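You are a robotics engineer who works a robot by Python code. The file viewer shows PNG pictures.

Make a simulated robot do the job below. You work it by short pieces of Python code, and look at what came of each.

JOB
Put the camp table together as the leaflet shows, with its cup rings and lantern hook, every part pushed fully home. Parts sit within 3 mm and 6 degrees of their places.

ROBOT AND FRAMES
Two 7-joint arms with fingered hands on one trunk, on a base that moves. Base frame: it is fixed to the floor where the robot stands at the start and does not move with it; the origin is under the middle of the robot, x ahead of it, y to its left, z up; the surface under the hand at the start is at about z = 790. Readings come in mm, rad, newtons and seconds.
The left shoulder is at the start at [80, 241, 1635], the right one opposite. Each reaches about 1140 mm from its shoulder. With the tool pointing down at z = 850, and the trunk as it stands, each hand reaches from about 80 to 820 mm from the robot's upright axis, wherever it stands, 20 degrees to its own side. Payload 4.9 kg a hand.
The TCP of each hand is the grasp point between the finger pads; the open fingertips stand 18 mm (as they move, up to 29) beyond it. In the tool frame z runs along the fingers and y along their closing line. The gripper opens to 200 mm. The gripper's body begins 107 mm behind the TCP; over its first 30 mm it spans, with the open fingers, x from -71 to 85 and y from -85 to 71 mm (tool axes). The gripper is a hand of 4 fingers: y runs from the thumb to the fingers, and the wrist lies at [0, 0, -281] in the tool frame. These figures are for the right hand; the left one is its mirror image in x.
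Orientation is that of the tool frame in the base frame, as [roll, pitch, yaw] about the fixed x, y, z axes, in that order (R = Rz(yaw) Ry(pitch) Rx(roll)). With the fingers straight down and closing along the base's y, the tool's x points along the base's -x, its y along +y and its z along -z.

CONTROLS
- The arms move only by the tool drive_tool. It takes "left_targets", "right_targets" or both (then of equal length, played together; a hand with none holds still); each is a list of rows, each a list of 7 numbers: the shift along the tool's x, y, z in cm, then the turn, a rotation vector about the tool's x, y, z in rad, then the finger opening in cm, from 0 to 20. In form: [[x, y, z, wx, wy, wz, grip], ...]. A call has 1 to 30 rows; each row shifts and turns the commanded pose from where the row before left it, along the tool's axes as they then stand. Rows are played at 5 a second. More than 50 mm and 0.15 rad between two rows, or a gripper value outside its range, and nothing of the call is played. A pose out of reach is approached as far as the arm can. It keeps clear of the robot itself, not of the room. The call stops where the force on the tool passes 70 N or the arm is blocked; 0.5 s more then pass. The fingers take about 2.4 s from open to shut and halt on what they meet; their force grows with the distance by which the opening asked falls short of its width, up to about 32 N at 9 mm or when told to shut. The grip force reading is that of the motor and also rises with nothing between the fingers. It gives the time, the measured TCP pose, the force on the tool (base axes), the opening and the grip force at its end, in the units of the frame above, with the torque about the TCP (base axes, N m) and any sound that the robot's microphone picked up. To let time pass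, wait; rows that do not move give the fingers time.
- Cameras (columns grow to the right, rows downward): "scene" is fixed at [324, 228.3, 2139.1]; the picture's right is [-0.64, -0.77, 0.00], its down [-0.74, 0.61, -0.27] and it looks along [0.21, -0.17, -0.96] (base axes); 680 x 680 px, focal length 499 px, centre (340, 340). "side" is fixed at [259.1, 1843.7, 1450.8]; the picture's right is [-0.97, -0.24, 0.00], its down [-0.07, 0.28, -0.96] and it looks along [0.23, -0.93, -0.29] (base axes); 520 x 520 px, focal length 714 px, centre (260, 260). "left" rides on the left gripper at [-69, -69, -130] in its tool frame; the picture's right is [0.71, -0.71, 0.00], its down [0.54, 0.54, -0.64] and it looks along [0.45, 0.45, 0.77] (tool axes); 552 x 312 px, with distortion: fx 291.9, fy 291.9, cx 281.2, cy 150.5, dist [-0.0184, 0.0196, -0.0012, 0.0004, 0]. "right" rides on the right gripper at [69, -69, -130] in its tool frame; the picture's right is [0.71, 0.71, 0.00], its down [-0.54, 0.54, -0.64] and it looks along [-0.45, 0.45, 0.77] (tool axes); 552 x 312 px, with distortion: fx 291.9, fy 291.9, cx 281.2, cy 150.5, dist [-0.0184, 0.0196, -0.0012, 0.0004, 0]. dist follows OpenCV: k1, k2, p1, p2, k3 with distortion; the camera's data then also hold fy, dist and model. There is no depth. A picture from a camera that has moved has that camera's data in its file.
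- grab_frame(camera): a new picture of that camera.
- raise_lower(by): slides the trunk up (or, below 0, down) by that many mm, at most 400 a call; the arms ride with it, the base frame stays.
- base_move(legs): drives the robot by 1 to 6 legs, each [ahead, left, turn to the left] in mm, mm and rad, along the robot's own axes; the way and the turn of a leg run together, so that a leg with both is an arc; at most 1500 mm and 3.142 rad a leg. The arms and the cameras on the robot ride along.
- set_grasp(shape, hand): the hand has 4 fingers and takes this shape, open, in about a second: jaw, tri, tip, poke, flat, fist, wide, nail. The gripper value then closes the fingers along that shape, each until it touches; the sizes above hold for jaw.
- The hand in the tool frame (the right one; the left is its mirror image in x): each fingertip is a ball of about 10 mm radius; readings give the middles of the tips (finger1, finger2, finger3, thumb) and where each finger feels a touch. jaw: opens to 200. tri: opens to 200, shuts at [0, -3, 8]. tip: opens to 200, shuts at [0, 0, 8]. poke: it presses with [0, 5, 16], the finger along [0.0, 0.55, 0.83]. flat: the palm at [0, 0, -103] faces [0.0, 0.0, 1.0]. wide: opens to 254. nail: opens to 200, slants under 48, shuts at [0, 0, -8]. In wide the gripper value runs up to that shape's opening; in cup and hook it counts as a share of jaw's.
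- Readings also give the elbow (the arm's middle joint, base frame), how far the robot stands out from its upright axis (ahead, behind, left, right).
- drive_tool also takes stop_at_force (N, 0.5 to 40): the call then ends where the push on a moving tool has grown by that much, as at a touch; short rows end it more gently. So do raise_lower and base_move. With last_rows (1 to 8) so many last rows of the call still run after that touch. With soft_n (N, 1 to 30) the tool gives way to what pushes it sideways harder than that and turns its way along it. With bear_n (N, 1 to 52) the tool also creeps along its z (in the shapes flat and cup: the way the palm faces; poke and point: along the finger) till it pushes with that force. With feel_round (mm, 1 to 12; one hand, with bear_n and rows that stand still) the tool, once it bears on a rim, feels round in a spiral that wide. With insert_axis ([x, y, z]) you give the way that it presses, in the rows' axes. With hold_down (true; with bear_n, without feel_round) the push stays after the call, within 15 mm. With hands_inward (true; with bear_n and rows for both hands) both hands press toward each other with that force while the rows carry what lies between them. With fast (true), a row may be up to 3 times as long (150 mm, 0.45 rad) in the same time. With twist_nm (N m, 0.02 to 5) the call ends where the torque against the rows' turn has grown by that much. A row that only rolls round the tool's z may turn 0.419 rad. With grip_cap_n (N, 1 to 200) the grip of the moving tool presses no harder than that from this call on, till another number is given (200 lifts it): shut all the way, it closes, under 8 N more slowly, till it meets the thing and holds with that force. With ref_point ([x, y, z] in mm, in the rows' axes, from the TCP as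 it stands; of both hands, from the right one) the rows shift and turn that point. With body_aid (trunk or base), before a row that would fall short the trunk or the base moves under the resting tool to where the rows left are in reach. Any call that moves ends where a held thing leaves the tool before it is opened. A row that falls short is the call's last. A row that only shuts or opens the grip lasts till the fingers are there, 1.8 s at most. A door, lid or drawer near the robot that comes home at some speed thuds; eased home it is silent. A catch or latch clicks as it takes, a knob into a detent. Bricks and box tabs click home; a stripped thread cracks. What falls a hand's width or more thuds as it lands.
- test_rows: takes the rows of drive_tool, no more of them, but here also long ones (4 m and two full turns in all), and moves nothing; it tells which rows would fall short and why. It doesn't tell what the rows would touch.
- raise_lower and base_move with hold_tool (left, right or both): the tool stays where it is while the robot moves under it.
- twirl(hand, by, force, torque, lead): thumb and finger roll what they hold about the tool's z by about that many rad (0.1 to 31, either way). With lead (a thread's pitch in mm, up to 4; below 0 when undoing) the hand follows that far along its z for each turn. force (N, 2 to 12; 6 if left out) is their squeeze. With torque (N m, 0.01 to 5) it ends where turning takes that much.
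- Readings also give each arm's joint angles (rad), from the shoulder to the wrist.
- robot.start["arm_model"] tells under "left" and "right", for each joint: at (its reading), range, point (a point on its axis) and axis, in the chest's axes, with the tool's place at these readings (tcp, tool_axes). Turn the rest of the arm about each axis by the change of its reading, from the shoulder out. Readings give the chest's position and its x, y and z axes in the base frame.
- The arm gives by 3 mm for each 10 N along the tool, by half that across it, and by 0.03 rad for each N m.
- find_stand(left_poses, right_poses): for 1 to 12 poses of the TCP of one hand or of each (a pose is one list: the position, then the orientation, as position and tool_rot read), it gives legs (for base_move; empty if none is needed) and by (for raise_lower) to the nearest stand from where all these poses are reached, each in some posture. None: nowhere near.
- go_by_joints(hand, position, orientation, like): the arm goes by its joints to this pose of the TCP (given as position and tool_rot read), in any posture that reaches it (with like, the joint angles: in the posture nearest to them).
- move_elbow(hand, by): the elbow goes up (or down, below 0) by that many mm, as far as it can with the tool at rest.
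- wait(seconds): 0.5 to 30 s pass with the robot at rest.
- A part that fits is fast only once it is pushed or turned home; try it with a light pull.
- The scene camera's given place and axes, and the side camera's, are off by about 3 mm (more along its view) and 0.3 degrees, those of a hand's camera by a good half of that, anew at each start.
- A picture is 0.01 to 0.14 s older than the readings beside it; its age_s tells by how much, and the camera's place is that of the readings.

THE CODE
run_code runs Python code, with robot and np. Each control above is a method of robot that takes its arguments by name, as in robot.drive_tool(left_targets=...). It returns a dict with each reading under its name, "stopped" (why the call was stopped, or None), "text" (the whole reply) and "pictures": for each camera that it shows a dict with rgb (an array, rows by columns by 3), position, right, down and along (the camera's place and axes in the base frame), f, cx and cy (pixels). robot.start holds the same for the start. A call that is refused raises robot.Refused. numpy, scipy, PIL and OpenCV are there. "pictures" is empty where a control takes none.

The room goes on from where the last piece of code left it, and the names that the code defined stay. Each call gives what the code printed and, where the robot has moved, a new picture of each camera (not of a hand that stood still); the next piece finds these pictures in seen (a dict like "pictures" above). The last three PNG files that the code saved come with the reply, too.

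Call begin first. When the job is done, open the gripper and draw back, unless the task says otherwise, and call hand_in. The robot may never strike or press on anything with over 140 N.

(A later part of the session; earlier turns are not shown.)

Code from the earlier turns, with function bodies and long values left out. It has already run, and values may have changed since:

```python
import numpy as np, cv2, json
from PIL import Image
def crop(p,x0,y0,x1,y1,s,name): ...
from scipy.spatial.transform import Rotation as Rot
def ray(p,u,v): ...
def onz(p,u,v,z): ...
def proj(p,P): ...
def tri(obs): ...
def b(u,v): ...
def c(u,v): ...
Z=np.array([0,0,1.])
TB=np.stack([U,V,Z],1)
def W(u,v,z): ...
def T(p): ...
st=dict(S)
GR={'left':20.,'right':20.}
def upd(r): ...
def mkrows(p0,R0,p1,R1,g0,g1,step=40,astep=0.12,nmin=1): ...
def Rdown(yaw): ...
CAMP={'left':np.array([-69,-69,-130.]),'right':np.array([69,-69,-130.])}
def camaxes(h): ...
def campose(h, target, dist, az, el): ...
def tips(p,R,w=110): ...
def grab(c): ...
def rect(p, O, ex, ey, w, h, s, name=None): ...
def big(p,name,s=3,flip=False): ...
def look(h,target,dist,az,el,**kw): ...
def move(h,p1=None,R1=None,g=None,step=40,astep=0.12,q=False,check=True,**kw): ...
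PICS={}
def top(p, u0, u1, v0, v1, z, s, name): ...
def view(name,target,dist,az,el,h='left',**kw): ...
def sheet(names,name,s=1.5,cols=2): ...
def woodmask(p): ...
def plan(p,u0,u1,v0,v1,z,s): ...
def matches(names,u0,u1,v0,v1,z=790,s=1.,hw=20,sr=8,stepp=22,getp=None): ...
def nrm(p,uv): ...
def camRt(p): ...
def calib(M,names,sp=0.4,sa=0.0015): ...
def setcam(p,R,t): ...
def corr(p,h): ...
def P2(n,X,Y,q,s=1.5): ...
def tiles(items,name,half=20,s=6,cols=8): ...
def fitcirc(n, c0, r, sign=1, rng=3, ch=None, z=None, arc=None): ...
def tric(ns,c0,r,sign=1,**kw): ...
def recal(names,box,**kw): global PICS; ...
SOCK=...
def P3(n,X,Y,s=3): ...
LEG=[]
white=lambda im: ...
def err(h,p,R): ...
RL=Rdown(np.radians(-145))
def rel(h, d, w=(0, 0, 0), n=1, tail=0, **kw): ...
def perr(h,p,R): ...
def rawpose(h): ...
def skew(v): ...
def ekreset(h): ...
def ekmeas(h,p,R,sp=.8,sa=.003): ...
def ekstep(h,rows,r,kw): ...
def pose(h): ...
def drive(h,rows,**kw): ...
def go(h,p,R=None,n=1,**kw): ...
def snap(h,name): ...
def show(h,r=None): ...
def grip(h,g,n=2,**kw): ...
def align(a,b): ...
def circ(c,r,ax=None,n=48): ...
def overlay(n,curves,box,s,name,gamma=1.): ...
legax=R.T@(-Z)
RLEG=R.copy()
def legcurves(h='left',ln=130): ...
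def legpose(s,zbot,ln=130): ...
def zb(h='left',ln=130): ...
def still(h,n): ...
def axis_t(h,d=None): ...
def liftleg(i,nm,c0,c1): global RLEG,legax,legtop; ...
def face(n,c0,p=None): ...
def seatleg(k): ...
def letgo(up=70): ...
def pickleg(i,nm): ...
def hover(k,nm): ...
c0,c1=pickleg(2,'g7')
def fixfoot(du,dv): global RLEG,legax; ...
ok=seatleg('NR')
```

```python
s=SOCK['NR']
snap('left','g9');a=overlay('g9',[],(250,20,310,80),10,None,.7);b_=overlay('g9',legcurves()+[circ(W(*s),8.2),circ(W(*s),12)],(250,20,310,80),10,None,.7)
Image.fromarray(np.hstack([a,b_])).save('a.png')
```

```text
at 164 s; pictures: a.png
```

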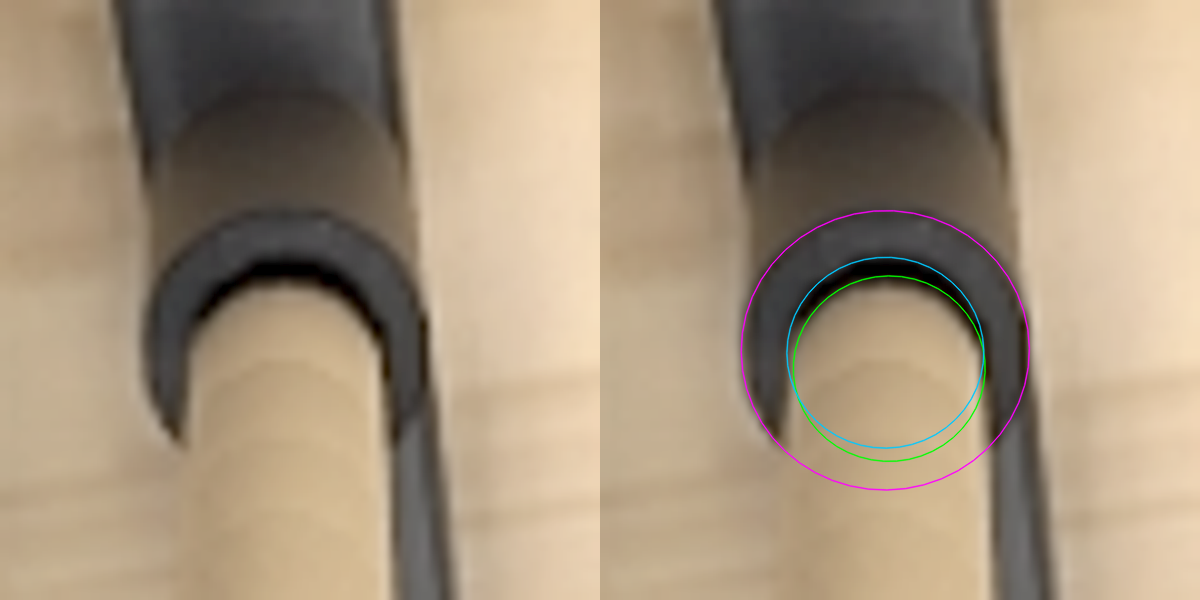

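```python
rel('left',(-1.3,0,1));show('left')
r=drive('left',still('left',3),bear_n=14,feel_round=3,insert_axis=axis_t('left'));show('left');print(zb())
```

```text
left t 164.6 uvz [540.65 -68.99 943.7 ] est [540.34 -67.61 944.45] zax [0.018, 0.022, -1.0] yaw -144.8 F [-0.05  0.63  0.1 ] M [-0.    0.01  0.  ] w 9.3 gf 17.5  
     > left_touch: [[-6.2, 0.8, 7.1], [1.3, 9.5, 9.1], [9.3, 1.2, 8.3], [1.5, -7.3, 7.5]]
left t 169.1 uvz [541.02 -67.54 912.1 ] est [541.02 -67.54 912.1 ] zax [0.017, 0.02, -1.0] yaw -144.8 F [-0.53 -0.55  1.8 ] M [-0.05  0.01 -0.02] w 9.7 gf 24.4 STOP: stopped in row 3 (left hand): it sank and bears again, or is held from two sides; the commanded pose is now the measured one
     > left_mean force: [0.11, 0.7, 2.8]
     > left_touch: [[-6.9, 0.5, 7.2], [0.9, 9.3, 8.6], [8.6, 0.6, 6.6], [0.7, -7.2, 7.7]]
     > the left tool went since the first touch: [0.2, -0.1, -0.7]
     > heard: snap
[541.68 -66.52 801.98]
at 169 s; pictures: scene, left, side
```

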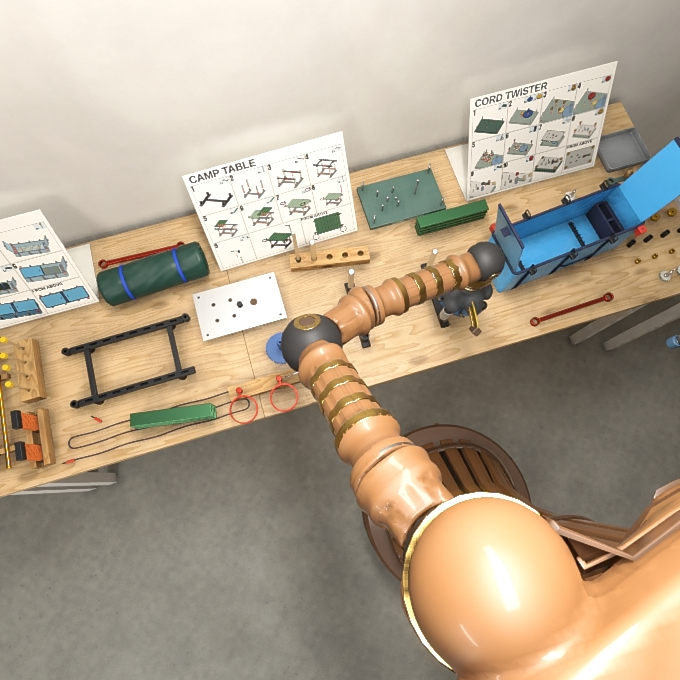

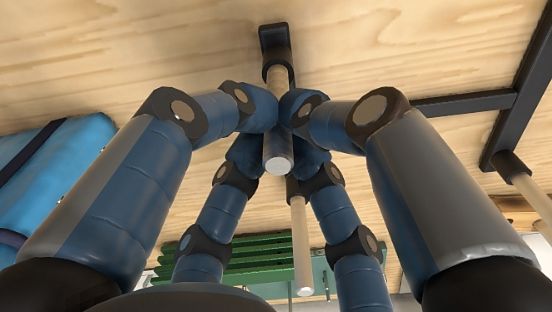

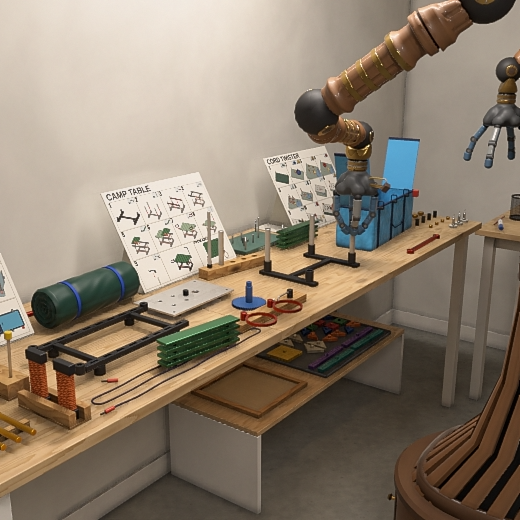

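```python
r=rel('left',(0,0,-10),n=5,stop_at_force=20);show('left');print(zb())
letgo(130)
c0,c1=pickleg(3,'g10');liftleg(3,'g10',c0,c1);hover('NL','g11')
```

```text
left t 170.7 uvz [541.11 -67.5  911.7 ] est [541.11 -67.5  911.7 ] zax [0.018, 0.02, -1.0] yaw -144.8 F [-1.13  1.15  3.8 ] M [-0.02 -0.03  0.03] w 10.7 gf 25.0 STOP: stopped in row 5 (left hand): the force on the tool changed by as much as was asked; the commanded pose now lies on the row's line, as far along as the tool got
     > left_touch: [[-7.3, 0.0, 7.3], [0.9, 8.8, 8.1], [8.5, 0.3, 6.4], [0.7, -7.1, 7.6]]
[541.96 -66.36 801.58]
left t 172.3 uvz [541.34 -67.51 911.2 ] est [541.29 -67.51 911.3 ] zax [0.018, 0.02, -1.0] yaw -144.8 F [0.14 0.71 0.5 ] M [ 0.01 -0.02  0.02] w 41.5 gf 0.0  
     > left_mean force: [-0.47, 0.34, 1.88]
     tips [[-29.5, -0.1, 8.5], [-1.2, 31.1, 8.2], [31.2, -0.2, 8.0], [0.0, -31.6, 8.7]]
left t 177.9 uvz [ 816.58  231.28 1009.4 ] est [ 815.91  231.49 1009.87] zax [-0.0, 0.001, -1.0] yaw -145.0 F [-0.24 -0.21  0.  ] M [-0.01 -0.03 -0.02] w 41.0 gf 0.0  
left t 183.0 uvz [815.11 230.66 905.8 ] est [815.58 231.41 905.16] zax [-0.0, 0.001, -1.0] yaw -145.0 F [-0.02  0.32 -1.  ] M [ 0.    0.   -0.02] w 41.0 gf 0.0  
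left t 185.0 uvz [814.96 230.49 905.9 ] est [815.58 231.41 905.16] zax [-0.0, 0.001, -1.0] yaw -145.0 F [-0.75  0.23 -0.4 ] M [0.01 0.02 0.01] w 8.9 gf 25.2  
     > left_mean force: [0.04, 0.26, 0.16]
     > left_touch: [[-6.1, 0.7, 8.1], [0.9, 11.1, 7.4], [8.4, 1.3, 8.0], [1.3, -5.3, 7.9]]
     tips [[-12.7, 0.3, 7.8], [0.2, 17.6, 7.8], [14.9, 0.6, 7.9], [-0.4, -11.0, 7.3]]
(array([816.17, 230.76, 924.7 ]), np.float64(6.179357081979284)) (array([819.95, 228.33, 924.7 ]), np.float64(6.197359991717133))
left t 187.5 uvz [811.36 233.65 941.7 ] est [812.29 233.53 940.36] zax [0.03, -0.018, -0.999] yaw -145.0 F [ 0.56 -0.31 -0.1 ] M [-0.01 -0.   -0.04] w 8.6 gf 24.9  
     > left_touch: [[-6.8, 1.1, 7.9], [1.0, 12.0, 7.6], [8.9, 0.7, 8.1], [1.1, -3.7, 8.1]]
left t 193.0 uvz [546.45 168.09 994.  ] est [546.45 167.05 995.03] zax [0.03, -0.018, -0.999] yaw -145.0 F [-0.04  0.09 -0.3 ] M [0.   0.07 0.  ] w 7.5 gf 25.0  
     > left_touch: [[-6.0, 1.3, 7.7], [1.3, 11.7, 7.9], [8.8, 1.1, 8.1], [1.1, -3.9, 9.2]]
socket [549.8  164.85 835.  ] (array([549.02, 162.08, 835.  ]), np.float64(8.15426502108592), np.float64(2.3581085205078125))
left t 194.3 uvz [546.26 165.95 959.3 ] est [545.96 165.04 958.47] zax [0.029, -0.018, -0.999] yaw -145.0 F [ 0.31 -0.74  0.  ] M [0.05 0.   0.01] w 8.1 gf 24.9  
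     > left_touch: [[-6.6, 0.8, 8.5], [1.4, 11.6, 8.1], [9.2, 1.9, 8.0], [1.1, -4.2, 8.3]]
at 194 s; pictures: scene, left, side, a.png, b.png
```

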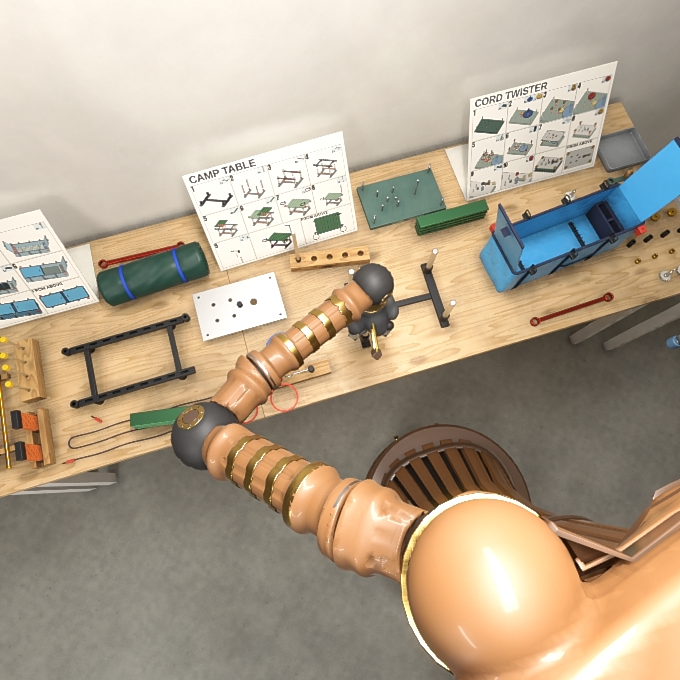

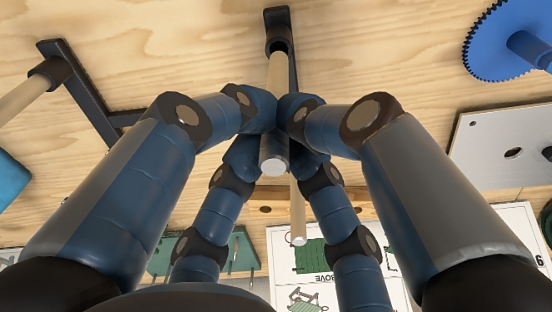

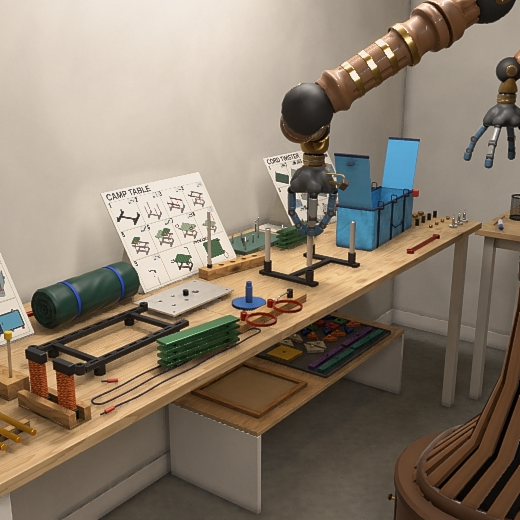

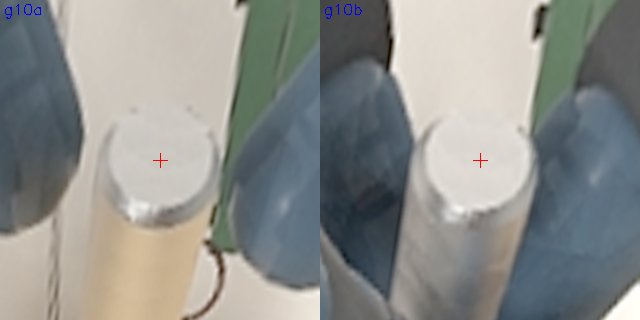

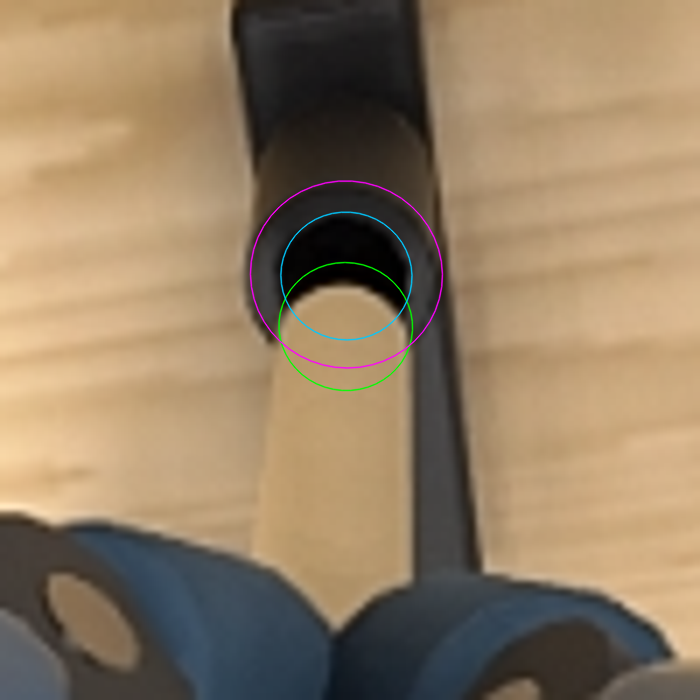

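```python
fixfoot(1.6,-0.4)
go('left',legpose(SOCK['NL'],839),RLEG)
r=drive('left',still('left',3),bear_n=14,feel_round=3,insert_axis=axis_t('left'));show('left');print(zb())
if zb()[2]<808:
    r=rel('left',(0,0,-10),n=5,stop_at_force=20);show('left');print(zb())
```

```text
left t 195.5 uvz [547.03 164.11 949.7 ] est [545.86 164.81 949.39] zax [0.017, -0.015, -1.0] yaw -145.0 F [ 0.13 -0.05  0.  ] M [-0.01  0.01  0.  ] w 8.1 gf 25.4  
     > left_touch: [[-6.3, 1.0, 7.8], [1.5, 11.5, 7.9], [8.6, 1.6, 7.8], [1.0, -3.8, 8.8]]
left t 199.8 uvz [547.52 166.05 913.9 ] est [547.52 166.05 913.9 ] zax [0.019, -0.015, -1.0] yaw -145.0 F [-0.75 -0.53  2.4 ] M [ 0.02  0.06 -0.02] w 8.0 gf 25.1 STOP: stopped in row 3 (left hand): it sank and bears again, or is held from two sides; the commanded pose is now the measured one
     > left_mean force: [-0.05, 0.46, 2.0]
     > left_touch: [[-6.6, 0.7, 8.1], [1.2, 12.0, 7.7], [9.1, 2.0, 7.1], [0.8, -4.8, 7.8]]
     > the left tool went since the first touch: [0.1, 0.0, -0.9]
     > heard: snap
[551.55 164.18 803.55]
left t 201.4 uvz [547.6  165.86 913.7 ] est [547.6  165.86 913.7 ] zax [0.021, -0.017, -1.0] yaw -144.8 F [-0.78 -0.22  3.6 ] M [-0.03 -0.    0.01] w 8.2 gf 24.7 STOP: stopped in row 5 (left hand): the force on the tool changed by as much as was asked; the commanded pose now lies on the row's line, as far along as the tool got
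     > left_touch: [[-5.2, 1.8, 7.4], [1.1, 12.3, 7.0], [8.4, 0.8, 7.8], [1.0, -4.3, 7.2]]
[551.8  163.58 803.37]
at 201 s; pictures: scene, left, side
```

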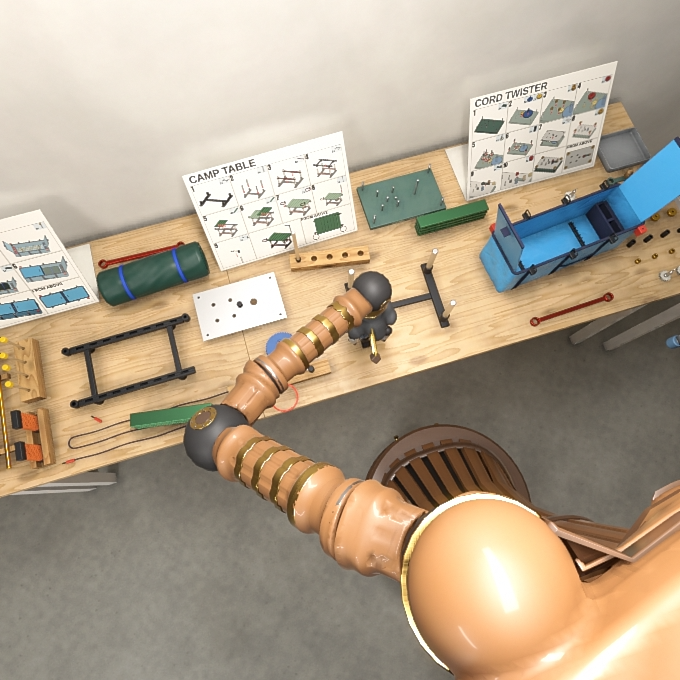

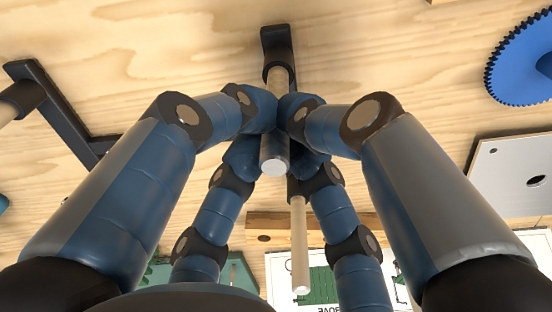

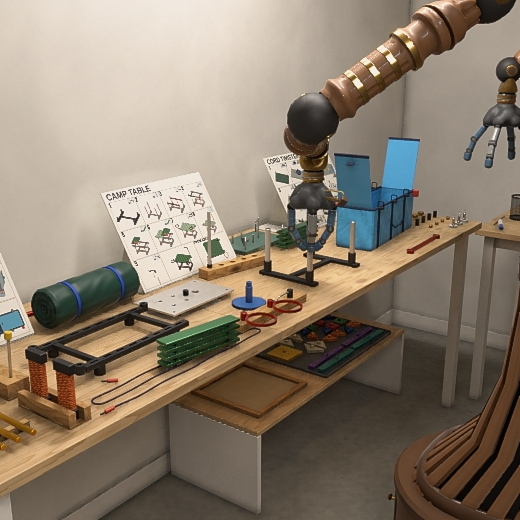

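```python
letgo(130)
move('left',g=20,q=True)
view('m4',(640,45,900),380,-10,60)
view('m5',(640,45,900),380,60,65)
view('m6',(640,45,900),380,140,85)
view('m7',(630,45,900),380,90,60)
tiles([(n,[SOCK[k][0],SOCK[k][1],933]) for k in SOCK for n in('m4','m5','m6','m7')],'a.png',cols=8,s=5)
sheet(['m4','m5','m6','m7'],'b.png')
```

```text
left t 203.3 uvz [547.3  164.76 914.2 ] est [547.37 165.02 914.08] zax [0.021, -0.016, -1.0] yaw -144.9 F [0.46 0.19 0.3 ] M [ 0.   -0.03 -0.01] w 42.2 gf 0.1  
     > left_mean force: [-0.07, -0.05, 1.21]
     tips [[-30.3, -0.4, 7.0], [-0.2, 30.3, 7.5], [31.1, 0.2, 8.4], [0.5, -29.6, 8.2]]
at 216 s; pictures: scene, left, side, a.png, b.png
```

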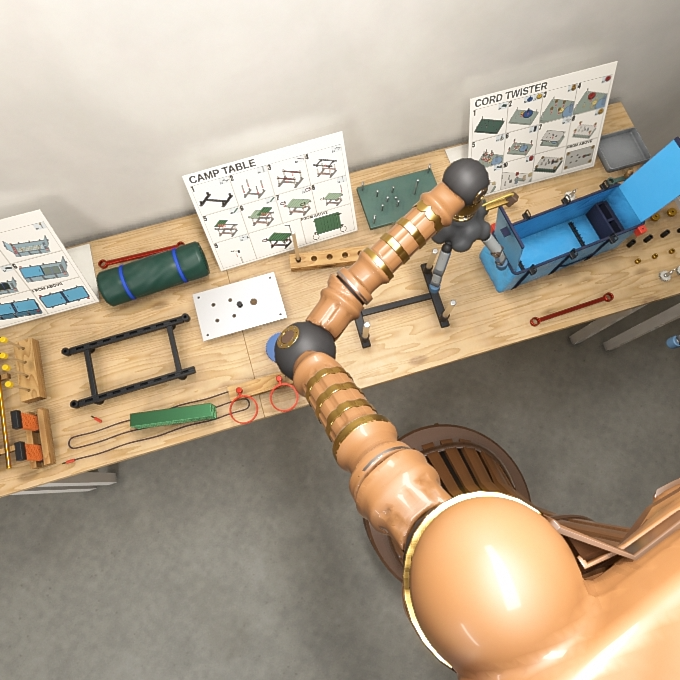

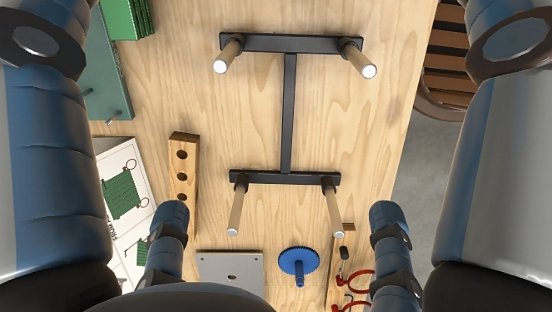

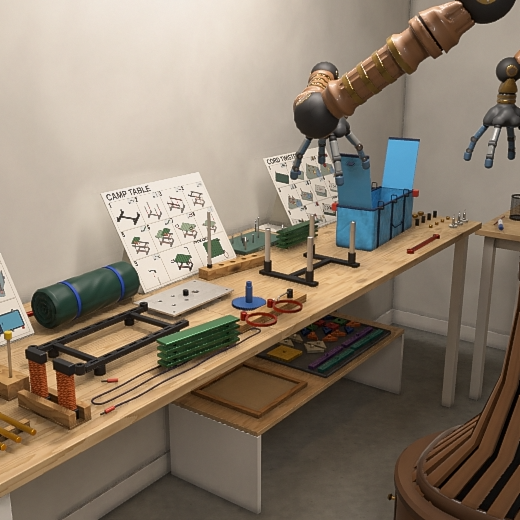

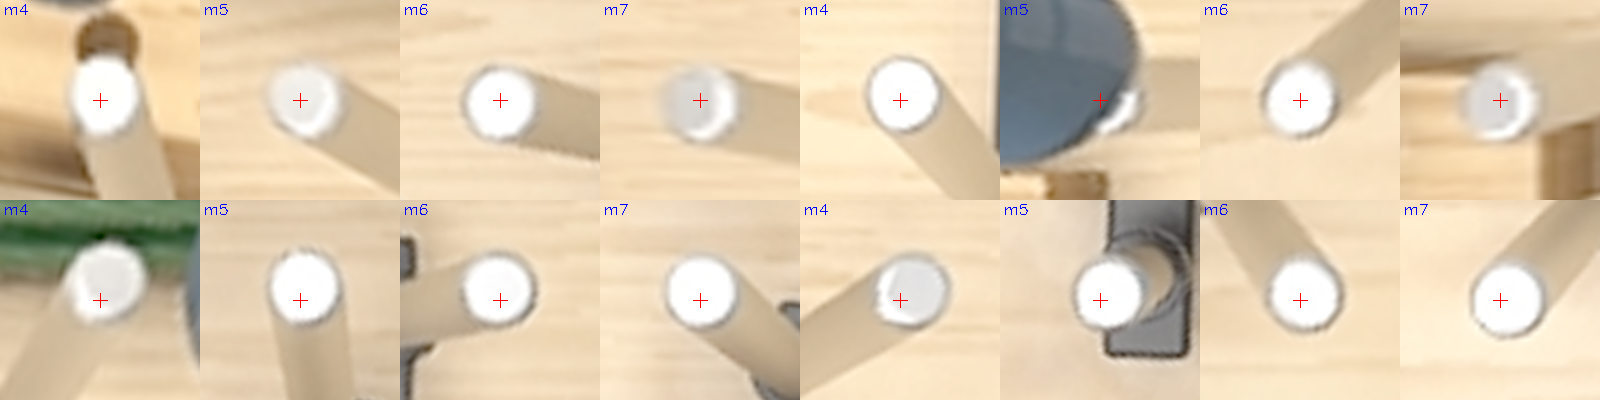

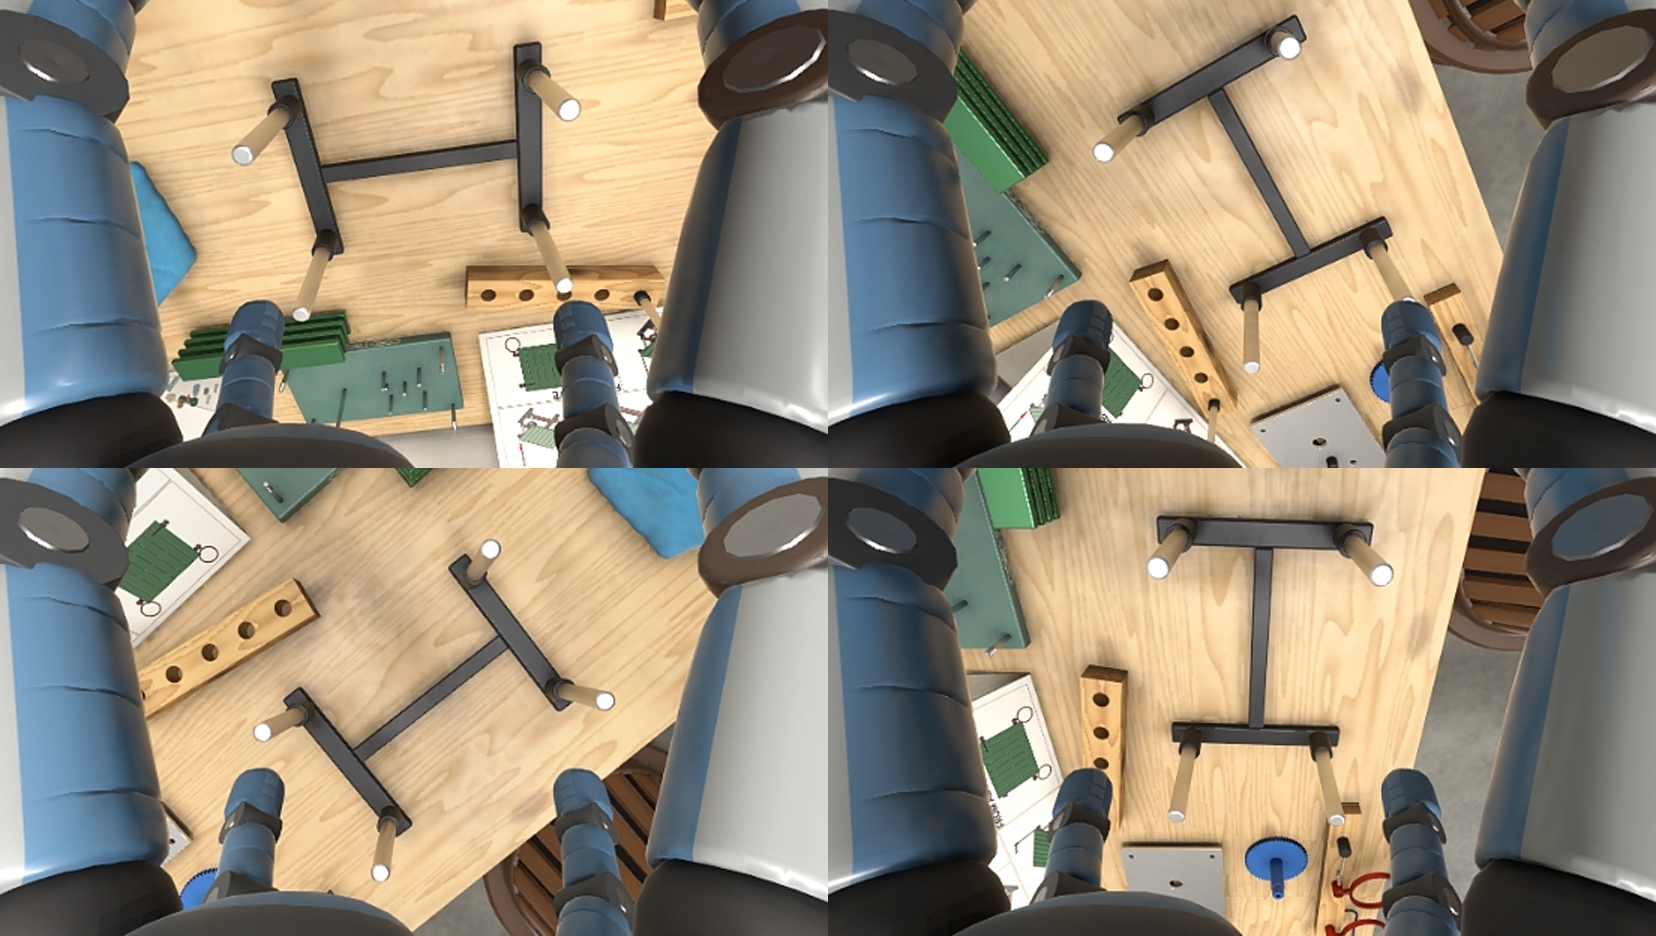

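```python
LT={}
for k,ns in dict(FL=['m4','m5','m6','m7'],NL=['m4','m6','m7'],FR=['m4','m5','m6','m7'],NR=['m4','m5','m6','m7']).items():
    r_=tric(ns,[SOCK[k][0]+.5,SOCK[k][1]-.5,934],6.8,-1,ch=white,rng=2.5);print(k,*r_);LT[k]=r_[0]
def rigid2(A,B):
    A=np.array(A,float)[:,:2];B=np.array(B,float)[:,:2];a=A-A.mean(0);b_=B-B.mean(0)
    th=np.arctan2((a[:,0]*b_[:,1]-a[:,1]*b_[:,0]).sum(),(a*b_).sum());Rm=np.array([[np.cos(th),-np.sin(th)],[np.sin(th),np.cos(th)]])
    t=B.mean(0)-Rm@A.mean(0);return t,th,B-(A@Rm.T+t)
LM=dict(FL=(75,115),NL=(-75,115),FR=(75,-115),NR=(-75,-115))
BC,BY,res=rigid2([LM[k] for k in LM],[LT[k] for k in LM]);print(BC,np.degrees(BY),res)
sc2=seen['scene'];sd2=seen['side']
crop(sc2,440,130,680,350,5,'a.png');crop(sd2,300,110,500,290,6,'b.png');crop(sc2,60,200,260,330,6,'c.png')
```

```text
FL [698.75 156.53 934.32] [0.74 0.67 0.71 0.76] [6.98 6.63 6.49 6.53]
NL [549.46 161.82 934.42] [0.29 0.39 0.58] [6.6  6.42 7.04]
FR [691.11 -71.68 934.2 ] [0.89 0.66 1.   0.7 ] [7.54 6.56 6.43 6.58]
NR [541.72 -66.68 933.6 ] [0.43 0.35 0.79 0.77] [6.51 6.38 6.5  6.56]
[620.26  45.  ] -1.9420915267471395 [[-0.37 -0.86]
 [ 0.26 -0.65]
 [-0.21  0.79]
 [ 0.32  0.72]]
at 216 s; pictures: a.png, b.png, c.png
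```

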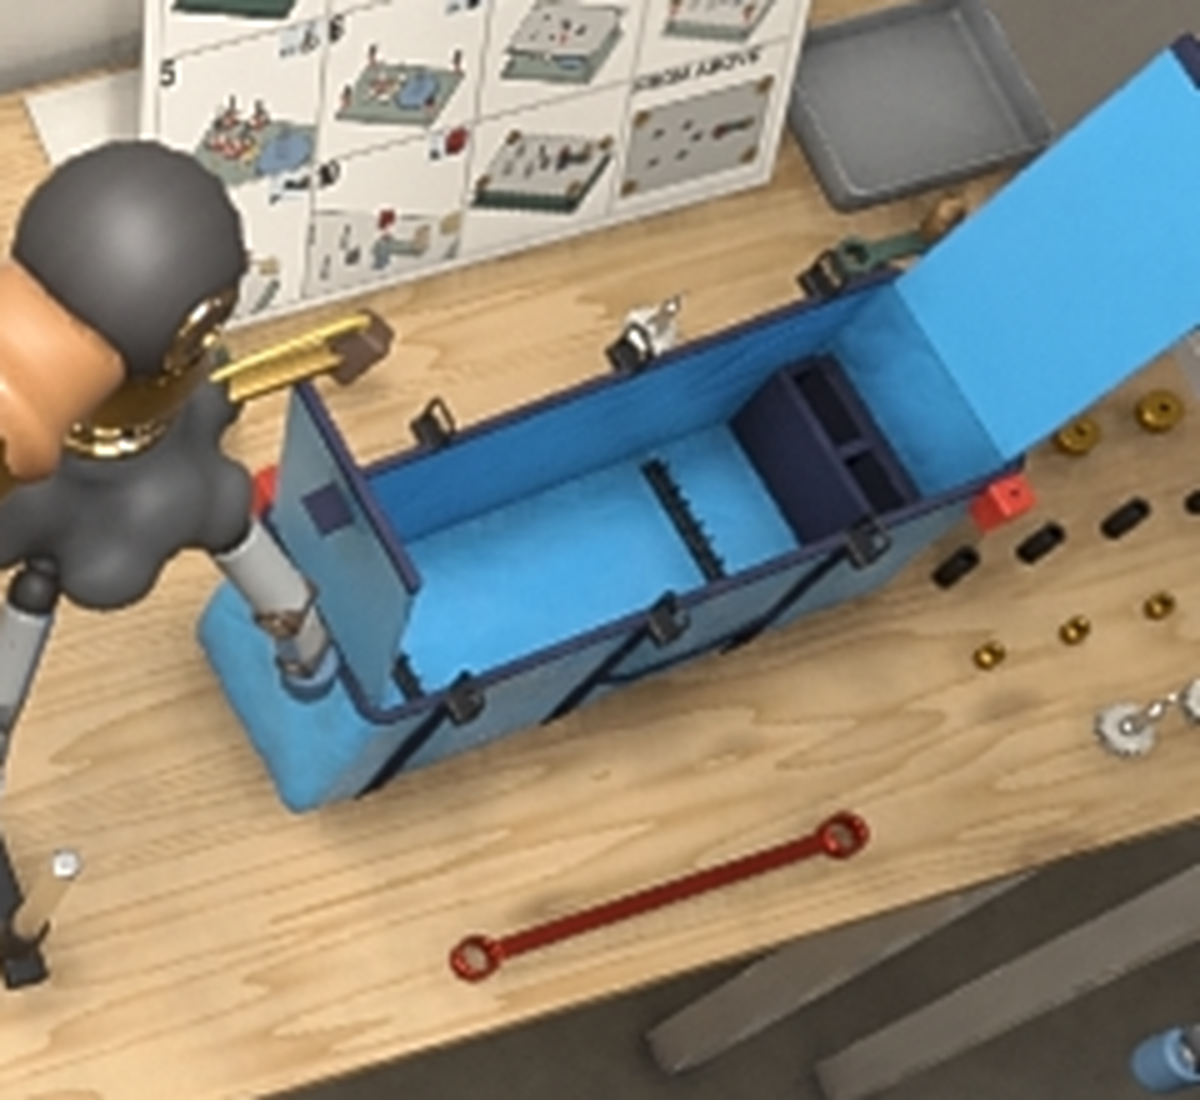

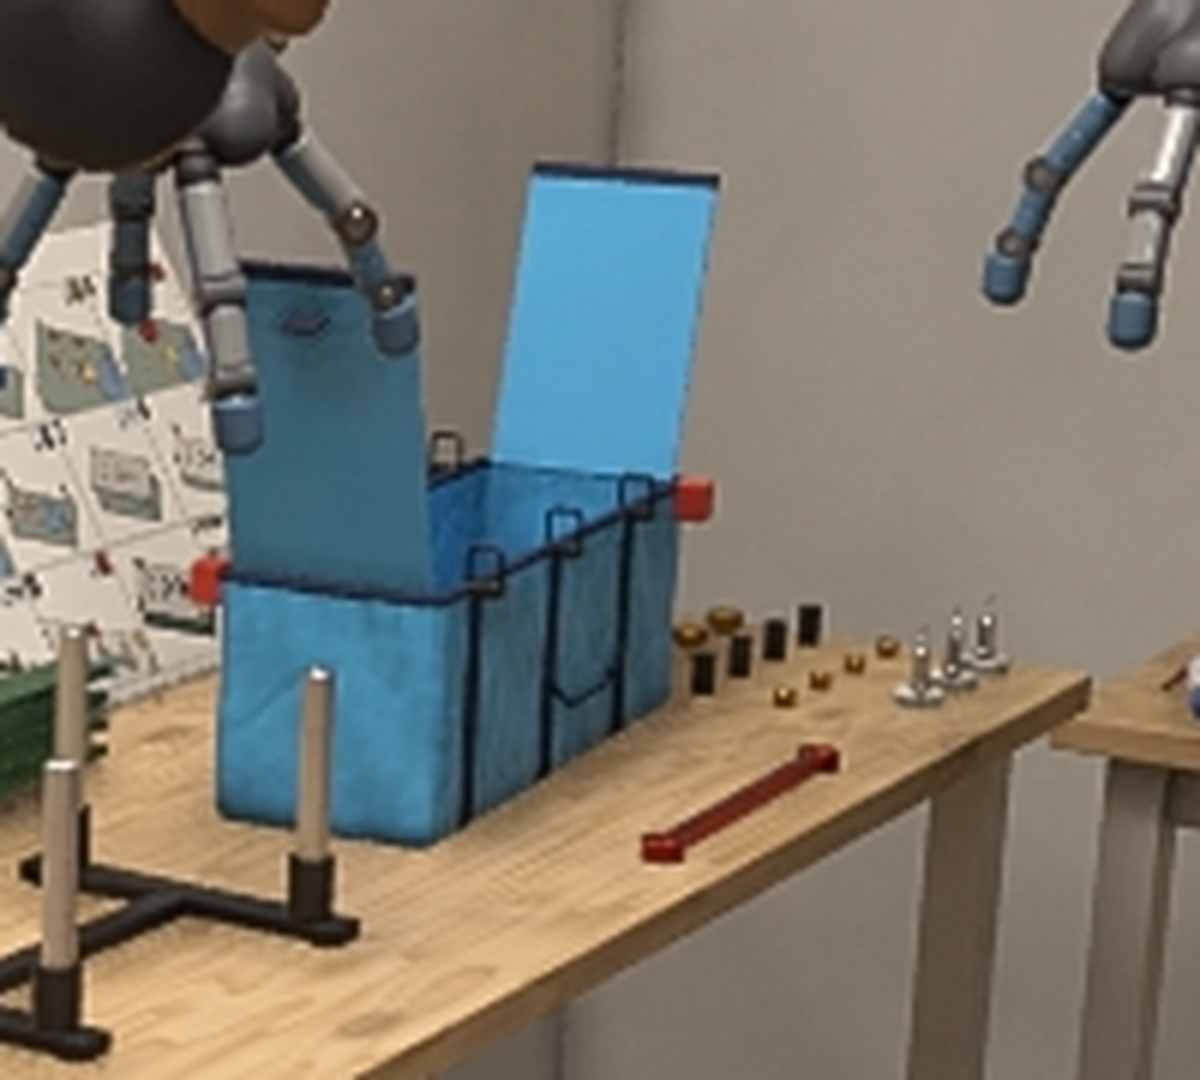

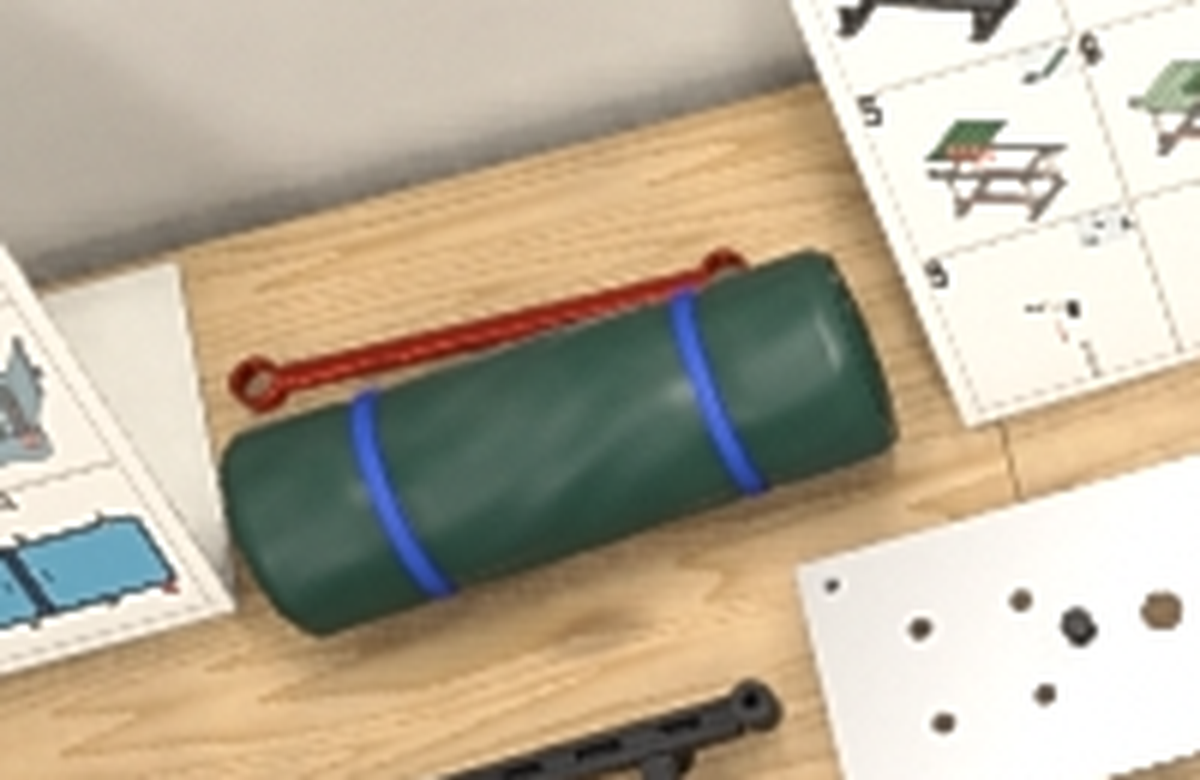

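```python
A_=lambda X,Y:(sc2,440+(X+.5)/5-.5,130+(Y+.5)/5-.5);B_=lambda X,Y:(sd2,300+(X+.5)/6-.5,110+(Y+.5)/6-.5)
for n,a,b_ in [('lid near top',(412,590),(412,278)),('lid far top',(303,385),(240,265)),('rim near left',(375,715),(450,600)),('bottom near left',(298,810),(435,842)),('rim near right',(1010,465),(675,485)),('br1',(475,956),(663,843)),('br1b',(843,833),(818,750))]:
    X,e=tri([A_(*a),B_(*b_)]);print(n,T(X),e[0])
C_=lambda X,Y,z:T(onz(sc2,60+(X+.5)/6-.5,200+(Y+.5)/6-.5,z))
print('brace2',C_(256,383,802),C_(724,272,802))
print('roll',C_(225,460,850),C_(320,632,825),C_(820,252,850),C_(895,435,825))
print('back edge',C_(180,245,790),C_(810,82,790),'leaflet stand',C_(178,263,790),C_(232,605,790))
```

```text
lid near top [ 578.58 -201.73 1109.56] 3.808031352508015
lid far top [ 685.1  -196.08 1108.27] 1.7712407988598822
rim near left [ 577.94 -252.16  928.67] 0.20914726243457943
bottom near left [ 578.92 -253.42  791.15] 1.3515115238796631
rim near right [ 619.4  -636.23  924.79] 3.797306395100795
br1 [ 468.64 -313.77  795.5 ] 3.4036649694438497
br1b [ 476.14 -542.41  798.26] 3.7121913492293004
brace2 [988.85 822.78 802.  ] [981.4  593.62 802.  ]
roll [926.57 825.46 850.  ] [842.08 806.72 825.  ] [950.84 538.75 850.  ] [861.65 529.08 825.  ]
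back edge [1080.41  850.9   790.  ] [1078.86  532.88  790.  ] leaflet stand [1070.95  853.41  790.  ] [884.61 857.23 790.  ]
at 216 s; pictures: none, as the robot has not moved
```

```python
OBS={'box':((570,770),(-660,-245),955),'lidL':((572,692),(-255,-192),1114),'lidR':((610,740),(-720,-630),1135),'pole':((813,833),(266,286),992),'roll':((838,955),(525,830),890),'wall':((1085,2000),(-2000,2000),3000),'coils':((470,700),(1040,1140),900),'pins':((680,900),(1040,1200),920)}
LEAF=[(80,505),(-720,-240),(850,1290)]
def handpts(h,w):
    a=np.clip(w/200,0,1.3);pts=[]
    prof=np.array([[10+100*a,8,10],[33+70*a,-17,14],[55+33*a,-57,16],[50,-120,17]])
    prof=np.vstack([prof,(prof[1:]+prof[:-1])/2])
    for d in([1,0],[0,1],[-1,0],[0,-1]):
        for r_,z,rad in prof: pts.append([d[0]*r_,d[1]*r_,z,rad])
    pts+=[[0,0,-135,50],[0,0,-210,42],[0,0,-281,48],[*CAMP[h],22],[*(CAMP[h]*[.6,.6,0]+[0,0,-165]),20]]
    return np.array(pts,float)
def clear(h,p,R,w,skip=()):
    H=handpts(h,w);Q=(p+H[:,:3]@R.T)@TB;out={}
    for k,(uu,vv,zz) in OBS.items():
        d=np.stack([np.maximum(np.maximum(uu[0]-Q[:,0],Q[:,0]-uu[1]),0),np.maximum(np.maximum(vv[0]-Q[:,1],Q[:,1]-vv[1]),0),np.maximum(Q[:,2]-zz,0)],1)
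        out[k]=(np.linalg.norm(d,axis=1)-H[:,3]).min()
    for i,vv in enumerate(LEAF):
        a=np.array([877,791.]);e=np.array([153,262.]);t=np.clip(((Q[:,[0,2]]-a)@e)/(e@e),0,1)
        d2=np.linalg.norm(Q[:,[0,2]]-a-t[:,None]*e,axis=1);dv=np.maximum(np.maximum(vv[0]-Q[:,1],Q[:,1]-vv[1]),0)
        out['leaf%d'%i]=(np.hypot(d2,dv)-H[:,3]).min()
    k=min((k for k in out if k not in skip),key=out.get);return round(float(out[k]),1),k
def pathclear(h,p0,R0,p1,R1,w,skip=()):
    wv=Rot.from_matrix(R0.T@R1).as_rotvec()
    return min(clear(h,p0+(p1-p0)*t,R0@Rot.from_rotvec(wv*t).as_matrix(),w,skip) for t in np.linspace(0,1,25))
def move(h,p1=None,R1=None,g=None,step=40,astep=0.12,q=False,check=True,margin=12,skip=(),**kw):
    p0,R0=pose(h)
    p1=p0 if p1 is None else np.array(p1,float);R1=R0 if R1 is None else R1
    g=GR[h] if g is None else g
    rows=mkrows(p0,R0,p1,R1,g,g,step,astep)
    if check and (np.linalg.norm(p1-p0)>15 or np.linalg.norm(Rot.from_matrix(R0.T@R1).as_rotvec())>0.1 or g*10>st[h+'_gripper_width']+20):
        c_=pathclear(h,p0,R0,p1,R1,max(g*10,st[h+'_gripper_width']),skip)
        if c_[0]<margin: raise RuntimeError('clearance %s'%(c_,))
        t=robot.test_rows(**{h+'_targets':mkrows(p0,R0,p1,R1,g,g,max(step,50),max(astep,0.15))[:30]})
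        if 'every row is in reach' not in t['text']: raise RuntimeError(t['text'])
    GR[h]=g
    r=drive(h,rows,**kw)
    if not q or r['stopped']: show(h)
    return r
print(clear('left',*pose('left'),200))
def base(du,dv,turn=0):
    r=upd(robot.base_move(legs=[[du,dv,turn]]));ekreset('left');ekreset('right')
    x,y,hd=r['robot x, y, heading'];print('base uv',T([x,y,0])[:2],hd,r['stopped']);return r
def trunk(by):
    r=upd(robot.raise_lower(by=by));ekreset('left');ekreset('right');print('trunk',r['chest position'],r['stopped']);return r
move('left',W(480,100,1100),Rdown(np.radians(-90)))
move('left',W(380,150,1080),Rdown(np.radians(-135)))
base(0,-330);show('left');show('right')
```

```text
(35.6, 'lidL')
left t 217.7 uvz [ 482.02  100.29 1097.8 ] est [ 481.02  100.21 1098.73] zax [0.001, -0.002, -1.0] yaw -90.1 F [-0.48 -0.42 -0.7 ] M [ 0.03 -0.02  0.04] w 199.7 gf 0.1  
left t 219.6 uvz [ 378.63  149.52 1079.6 ] est [ 379.36  149.73 1079.71] zax [0.001, -0.0, -1.0] yaw -135.0 F [-0.53  0.75 -0.9 ] M [ 0.02  0.01 -0.03] w 199.7 gf 0.1  
base uv [  -1.71 -326.96] -0.4 None
left t 222.5 uvz [ 378.54 -174.6  1079.6 ] est [ 378.54 -174.6  1079.6 ] zax [0.0, 0.003, -1.0] yaw -134.6 F [0.46 0.19 0.3 ] M [-0.02  0.01 -0.01] w 199.7 gf 0.1  
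right t 222.5 uvz [ 271.59 -880.59 1089.6 ] est [ 271.59 -880.59 1089.6 ] zax [-0.002, 0.004, -1.0] yaw -0.1 F [-0.29  0.42  0.4 ] M [-0.02 -0.01 -0.05] w 200.0 gf 0.0
at 223 s; pictures: scene, right, left, side
```

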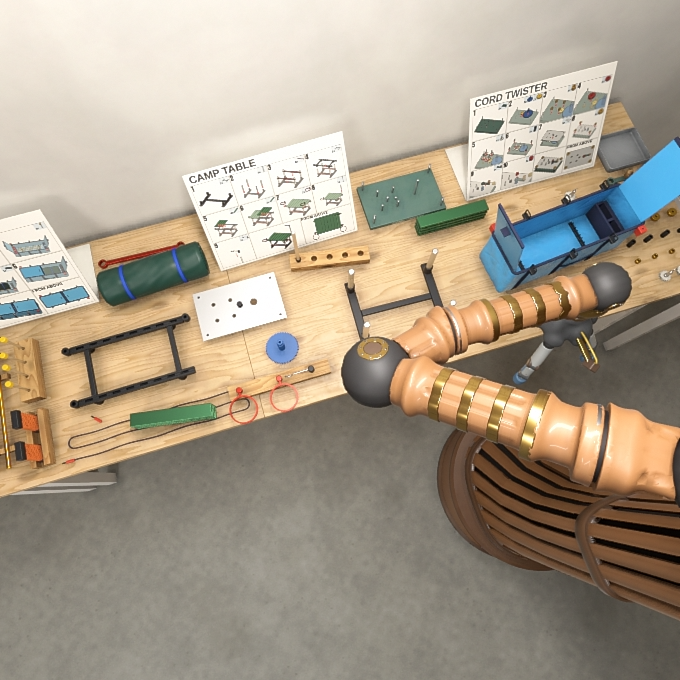

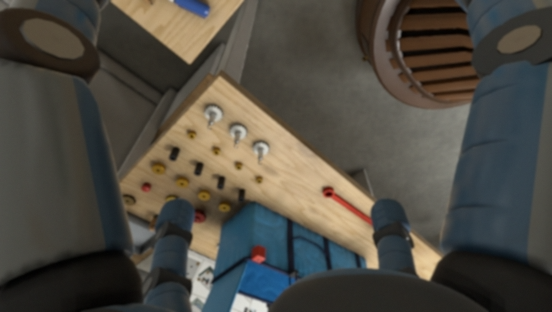

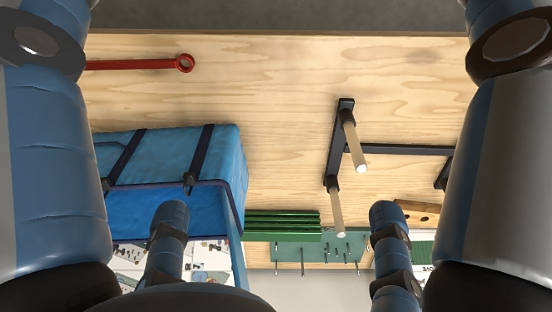

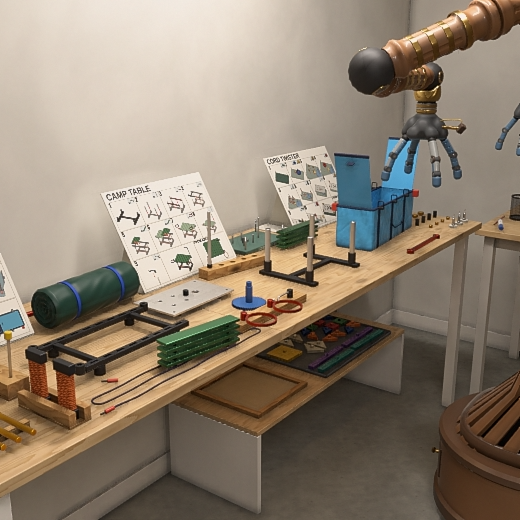

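```python
move('left',W(380,-428,1000),Rdown(np.radians(-135)))
view('r1',(490,-428,795),290,0,62)
view('r2',(475,-428,795),270,0,35)
view('r3',(470,-380,795),270,-50,50)
big(PICS['r1'],'a.png');big(PICS['r2'],'b.png');big(PICS['r3'],'c.png')
```

```text
left t 225.0 uvz [ 377.58 -428.95 1000.6 ] est [ 378.51 -428.55 1000.45] zax [0.001, -0.001, -1.0] yaw -135.1 F [-0.18 -0.08  0.1 ] M [ 0.02 -0.03 -0.01] w 199.7 gf 0.1
at 229 s; pictures: scene, left, side, a.png, b.png, c.png
```

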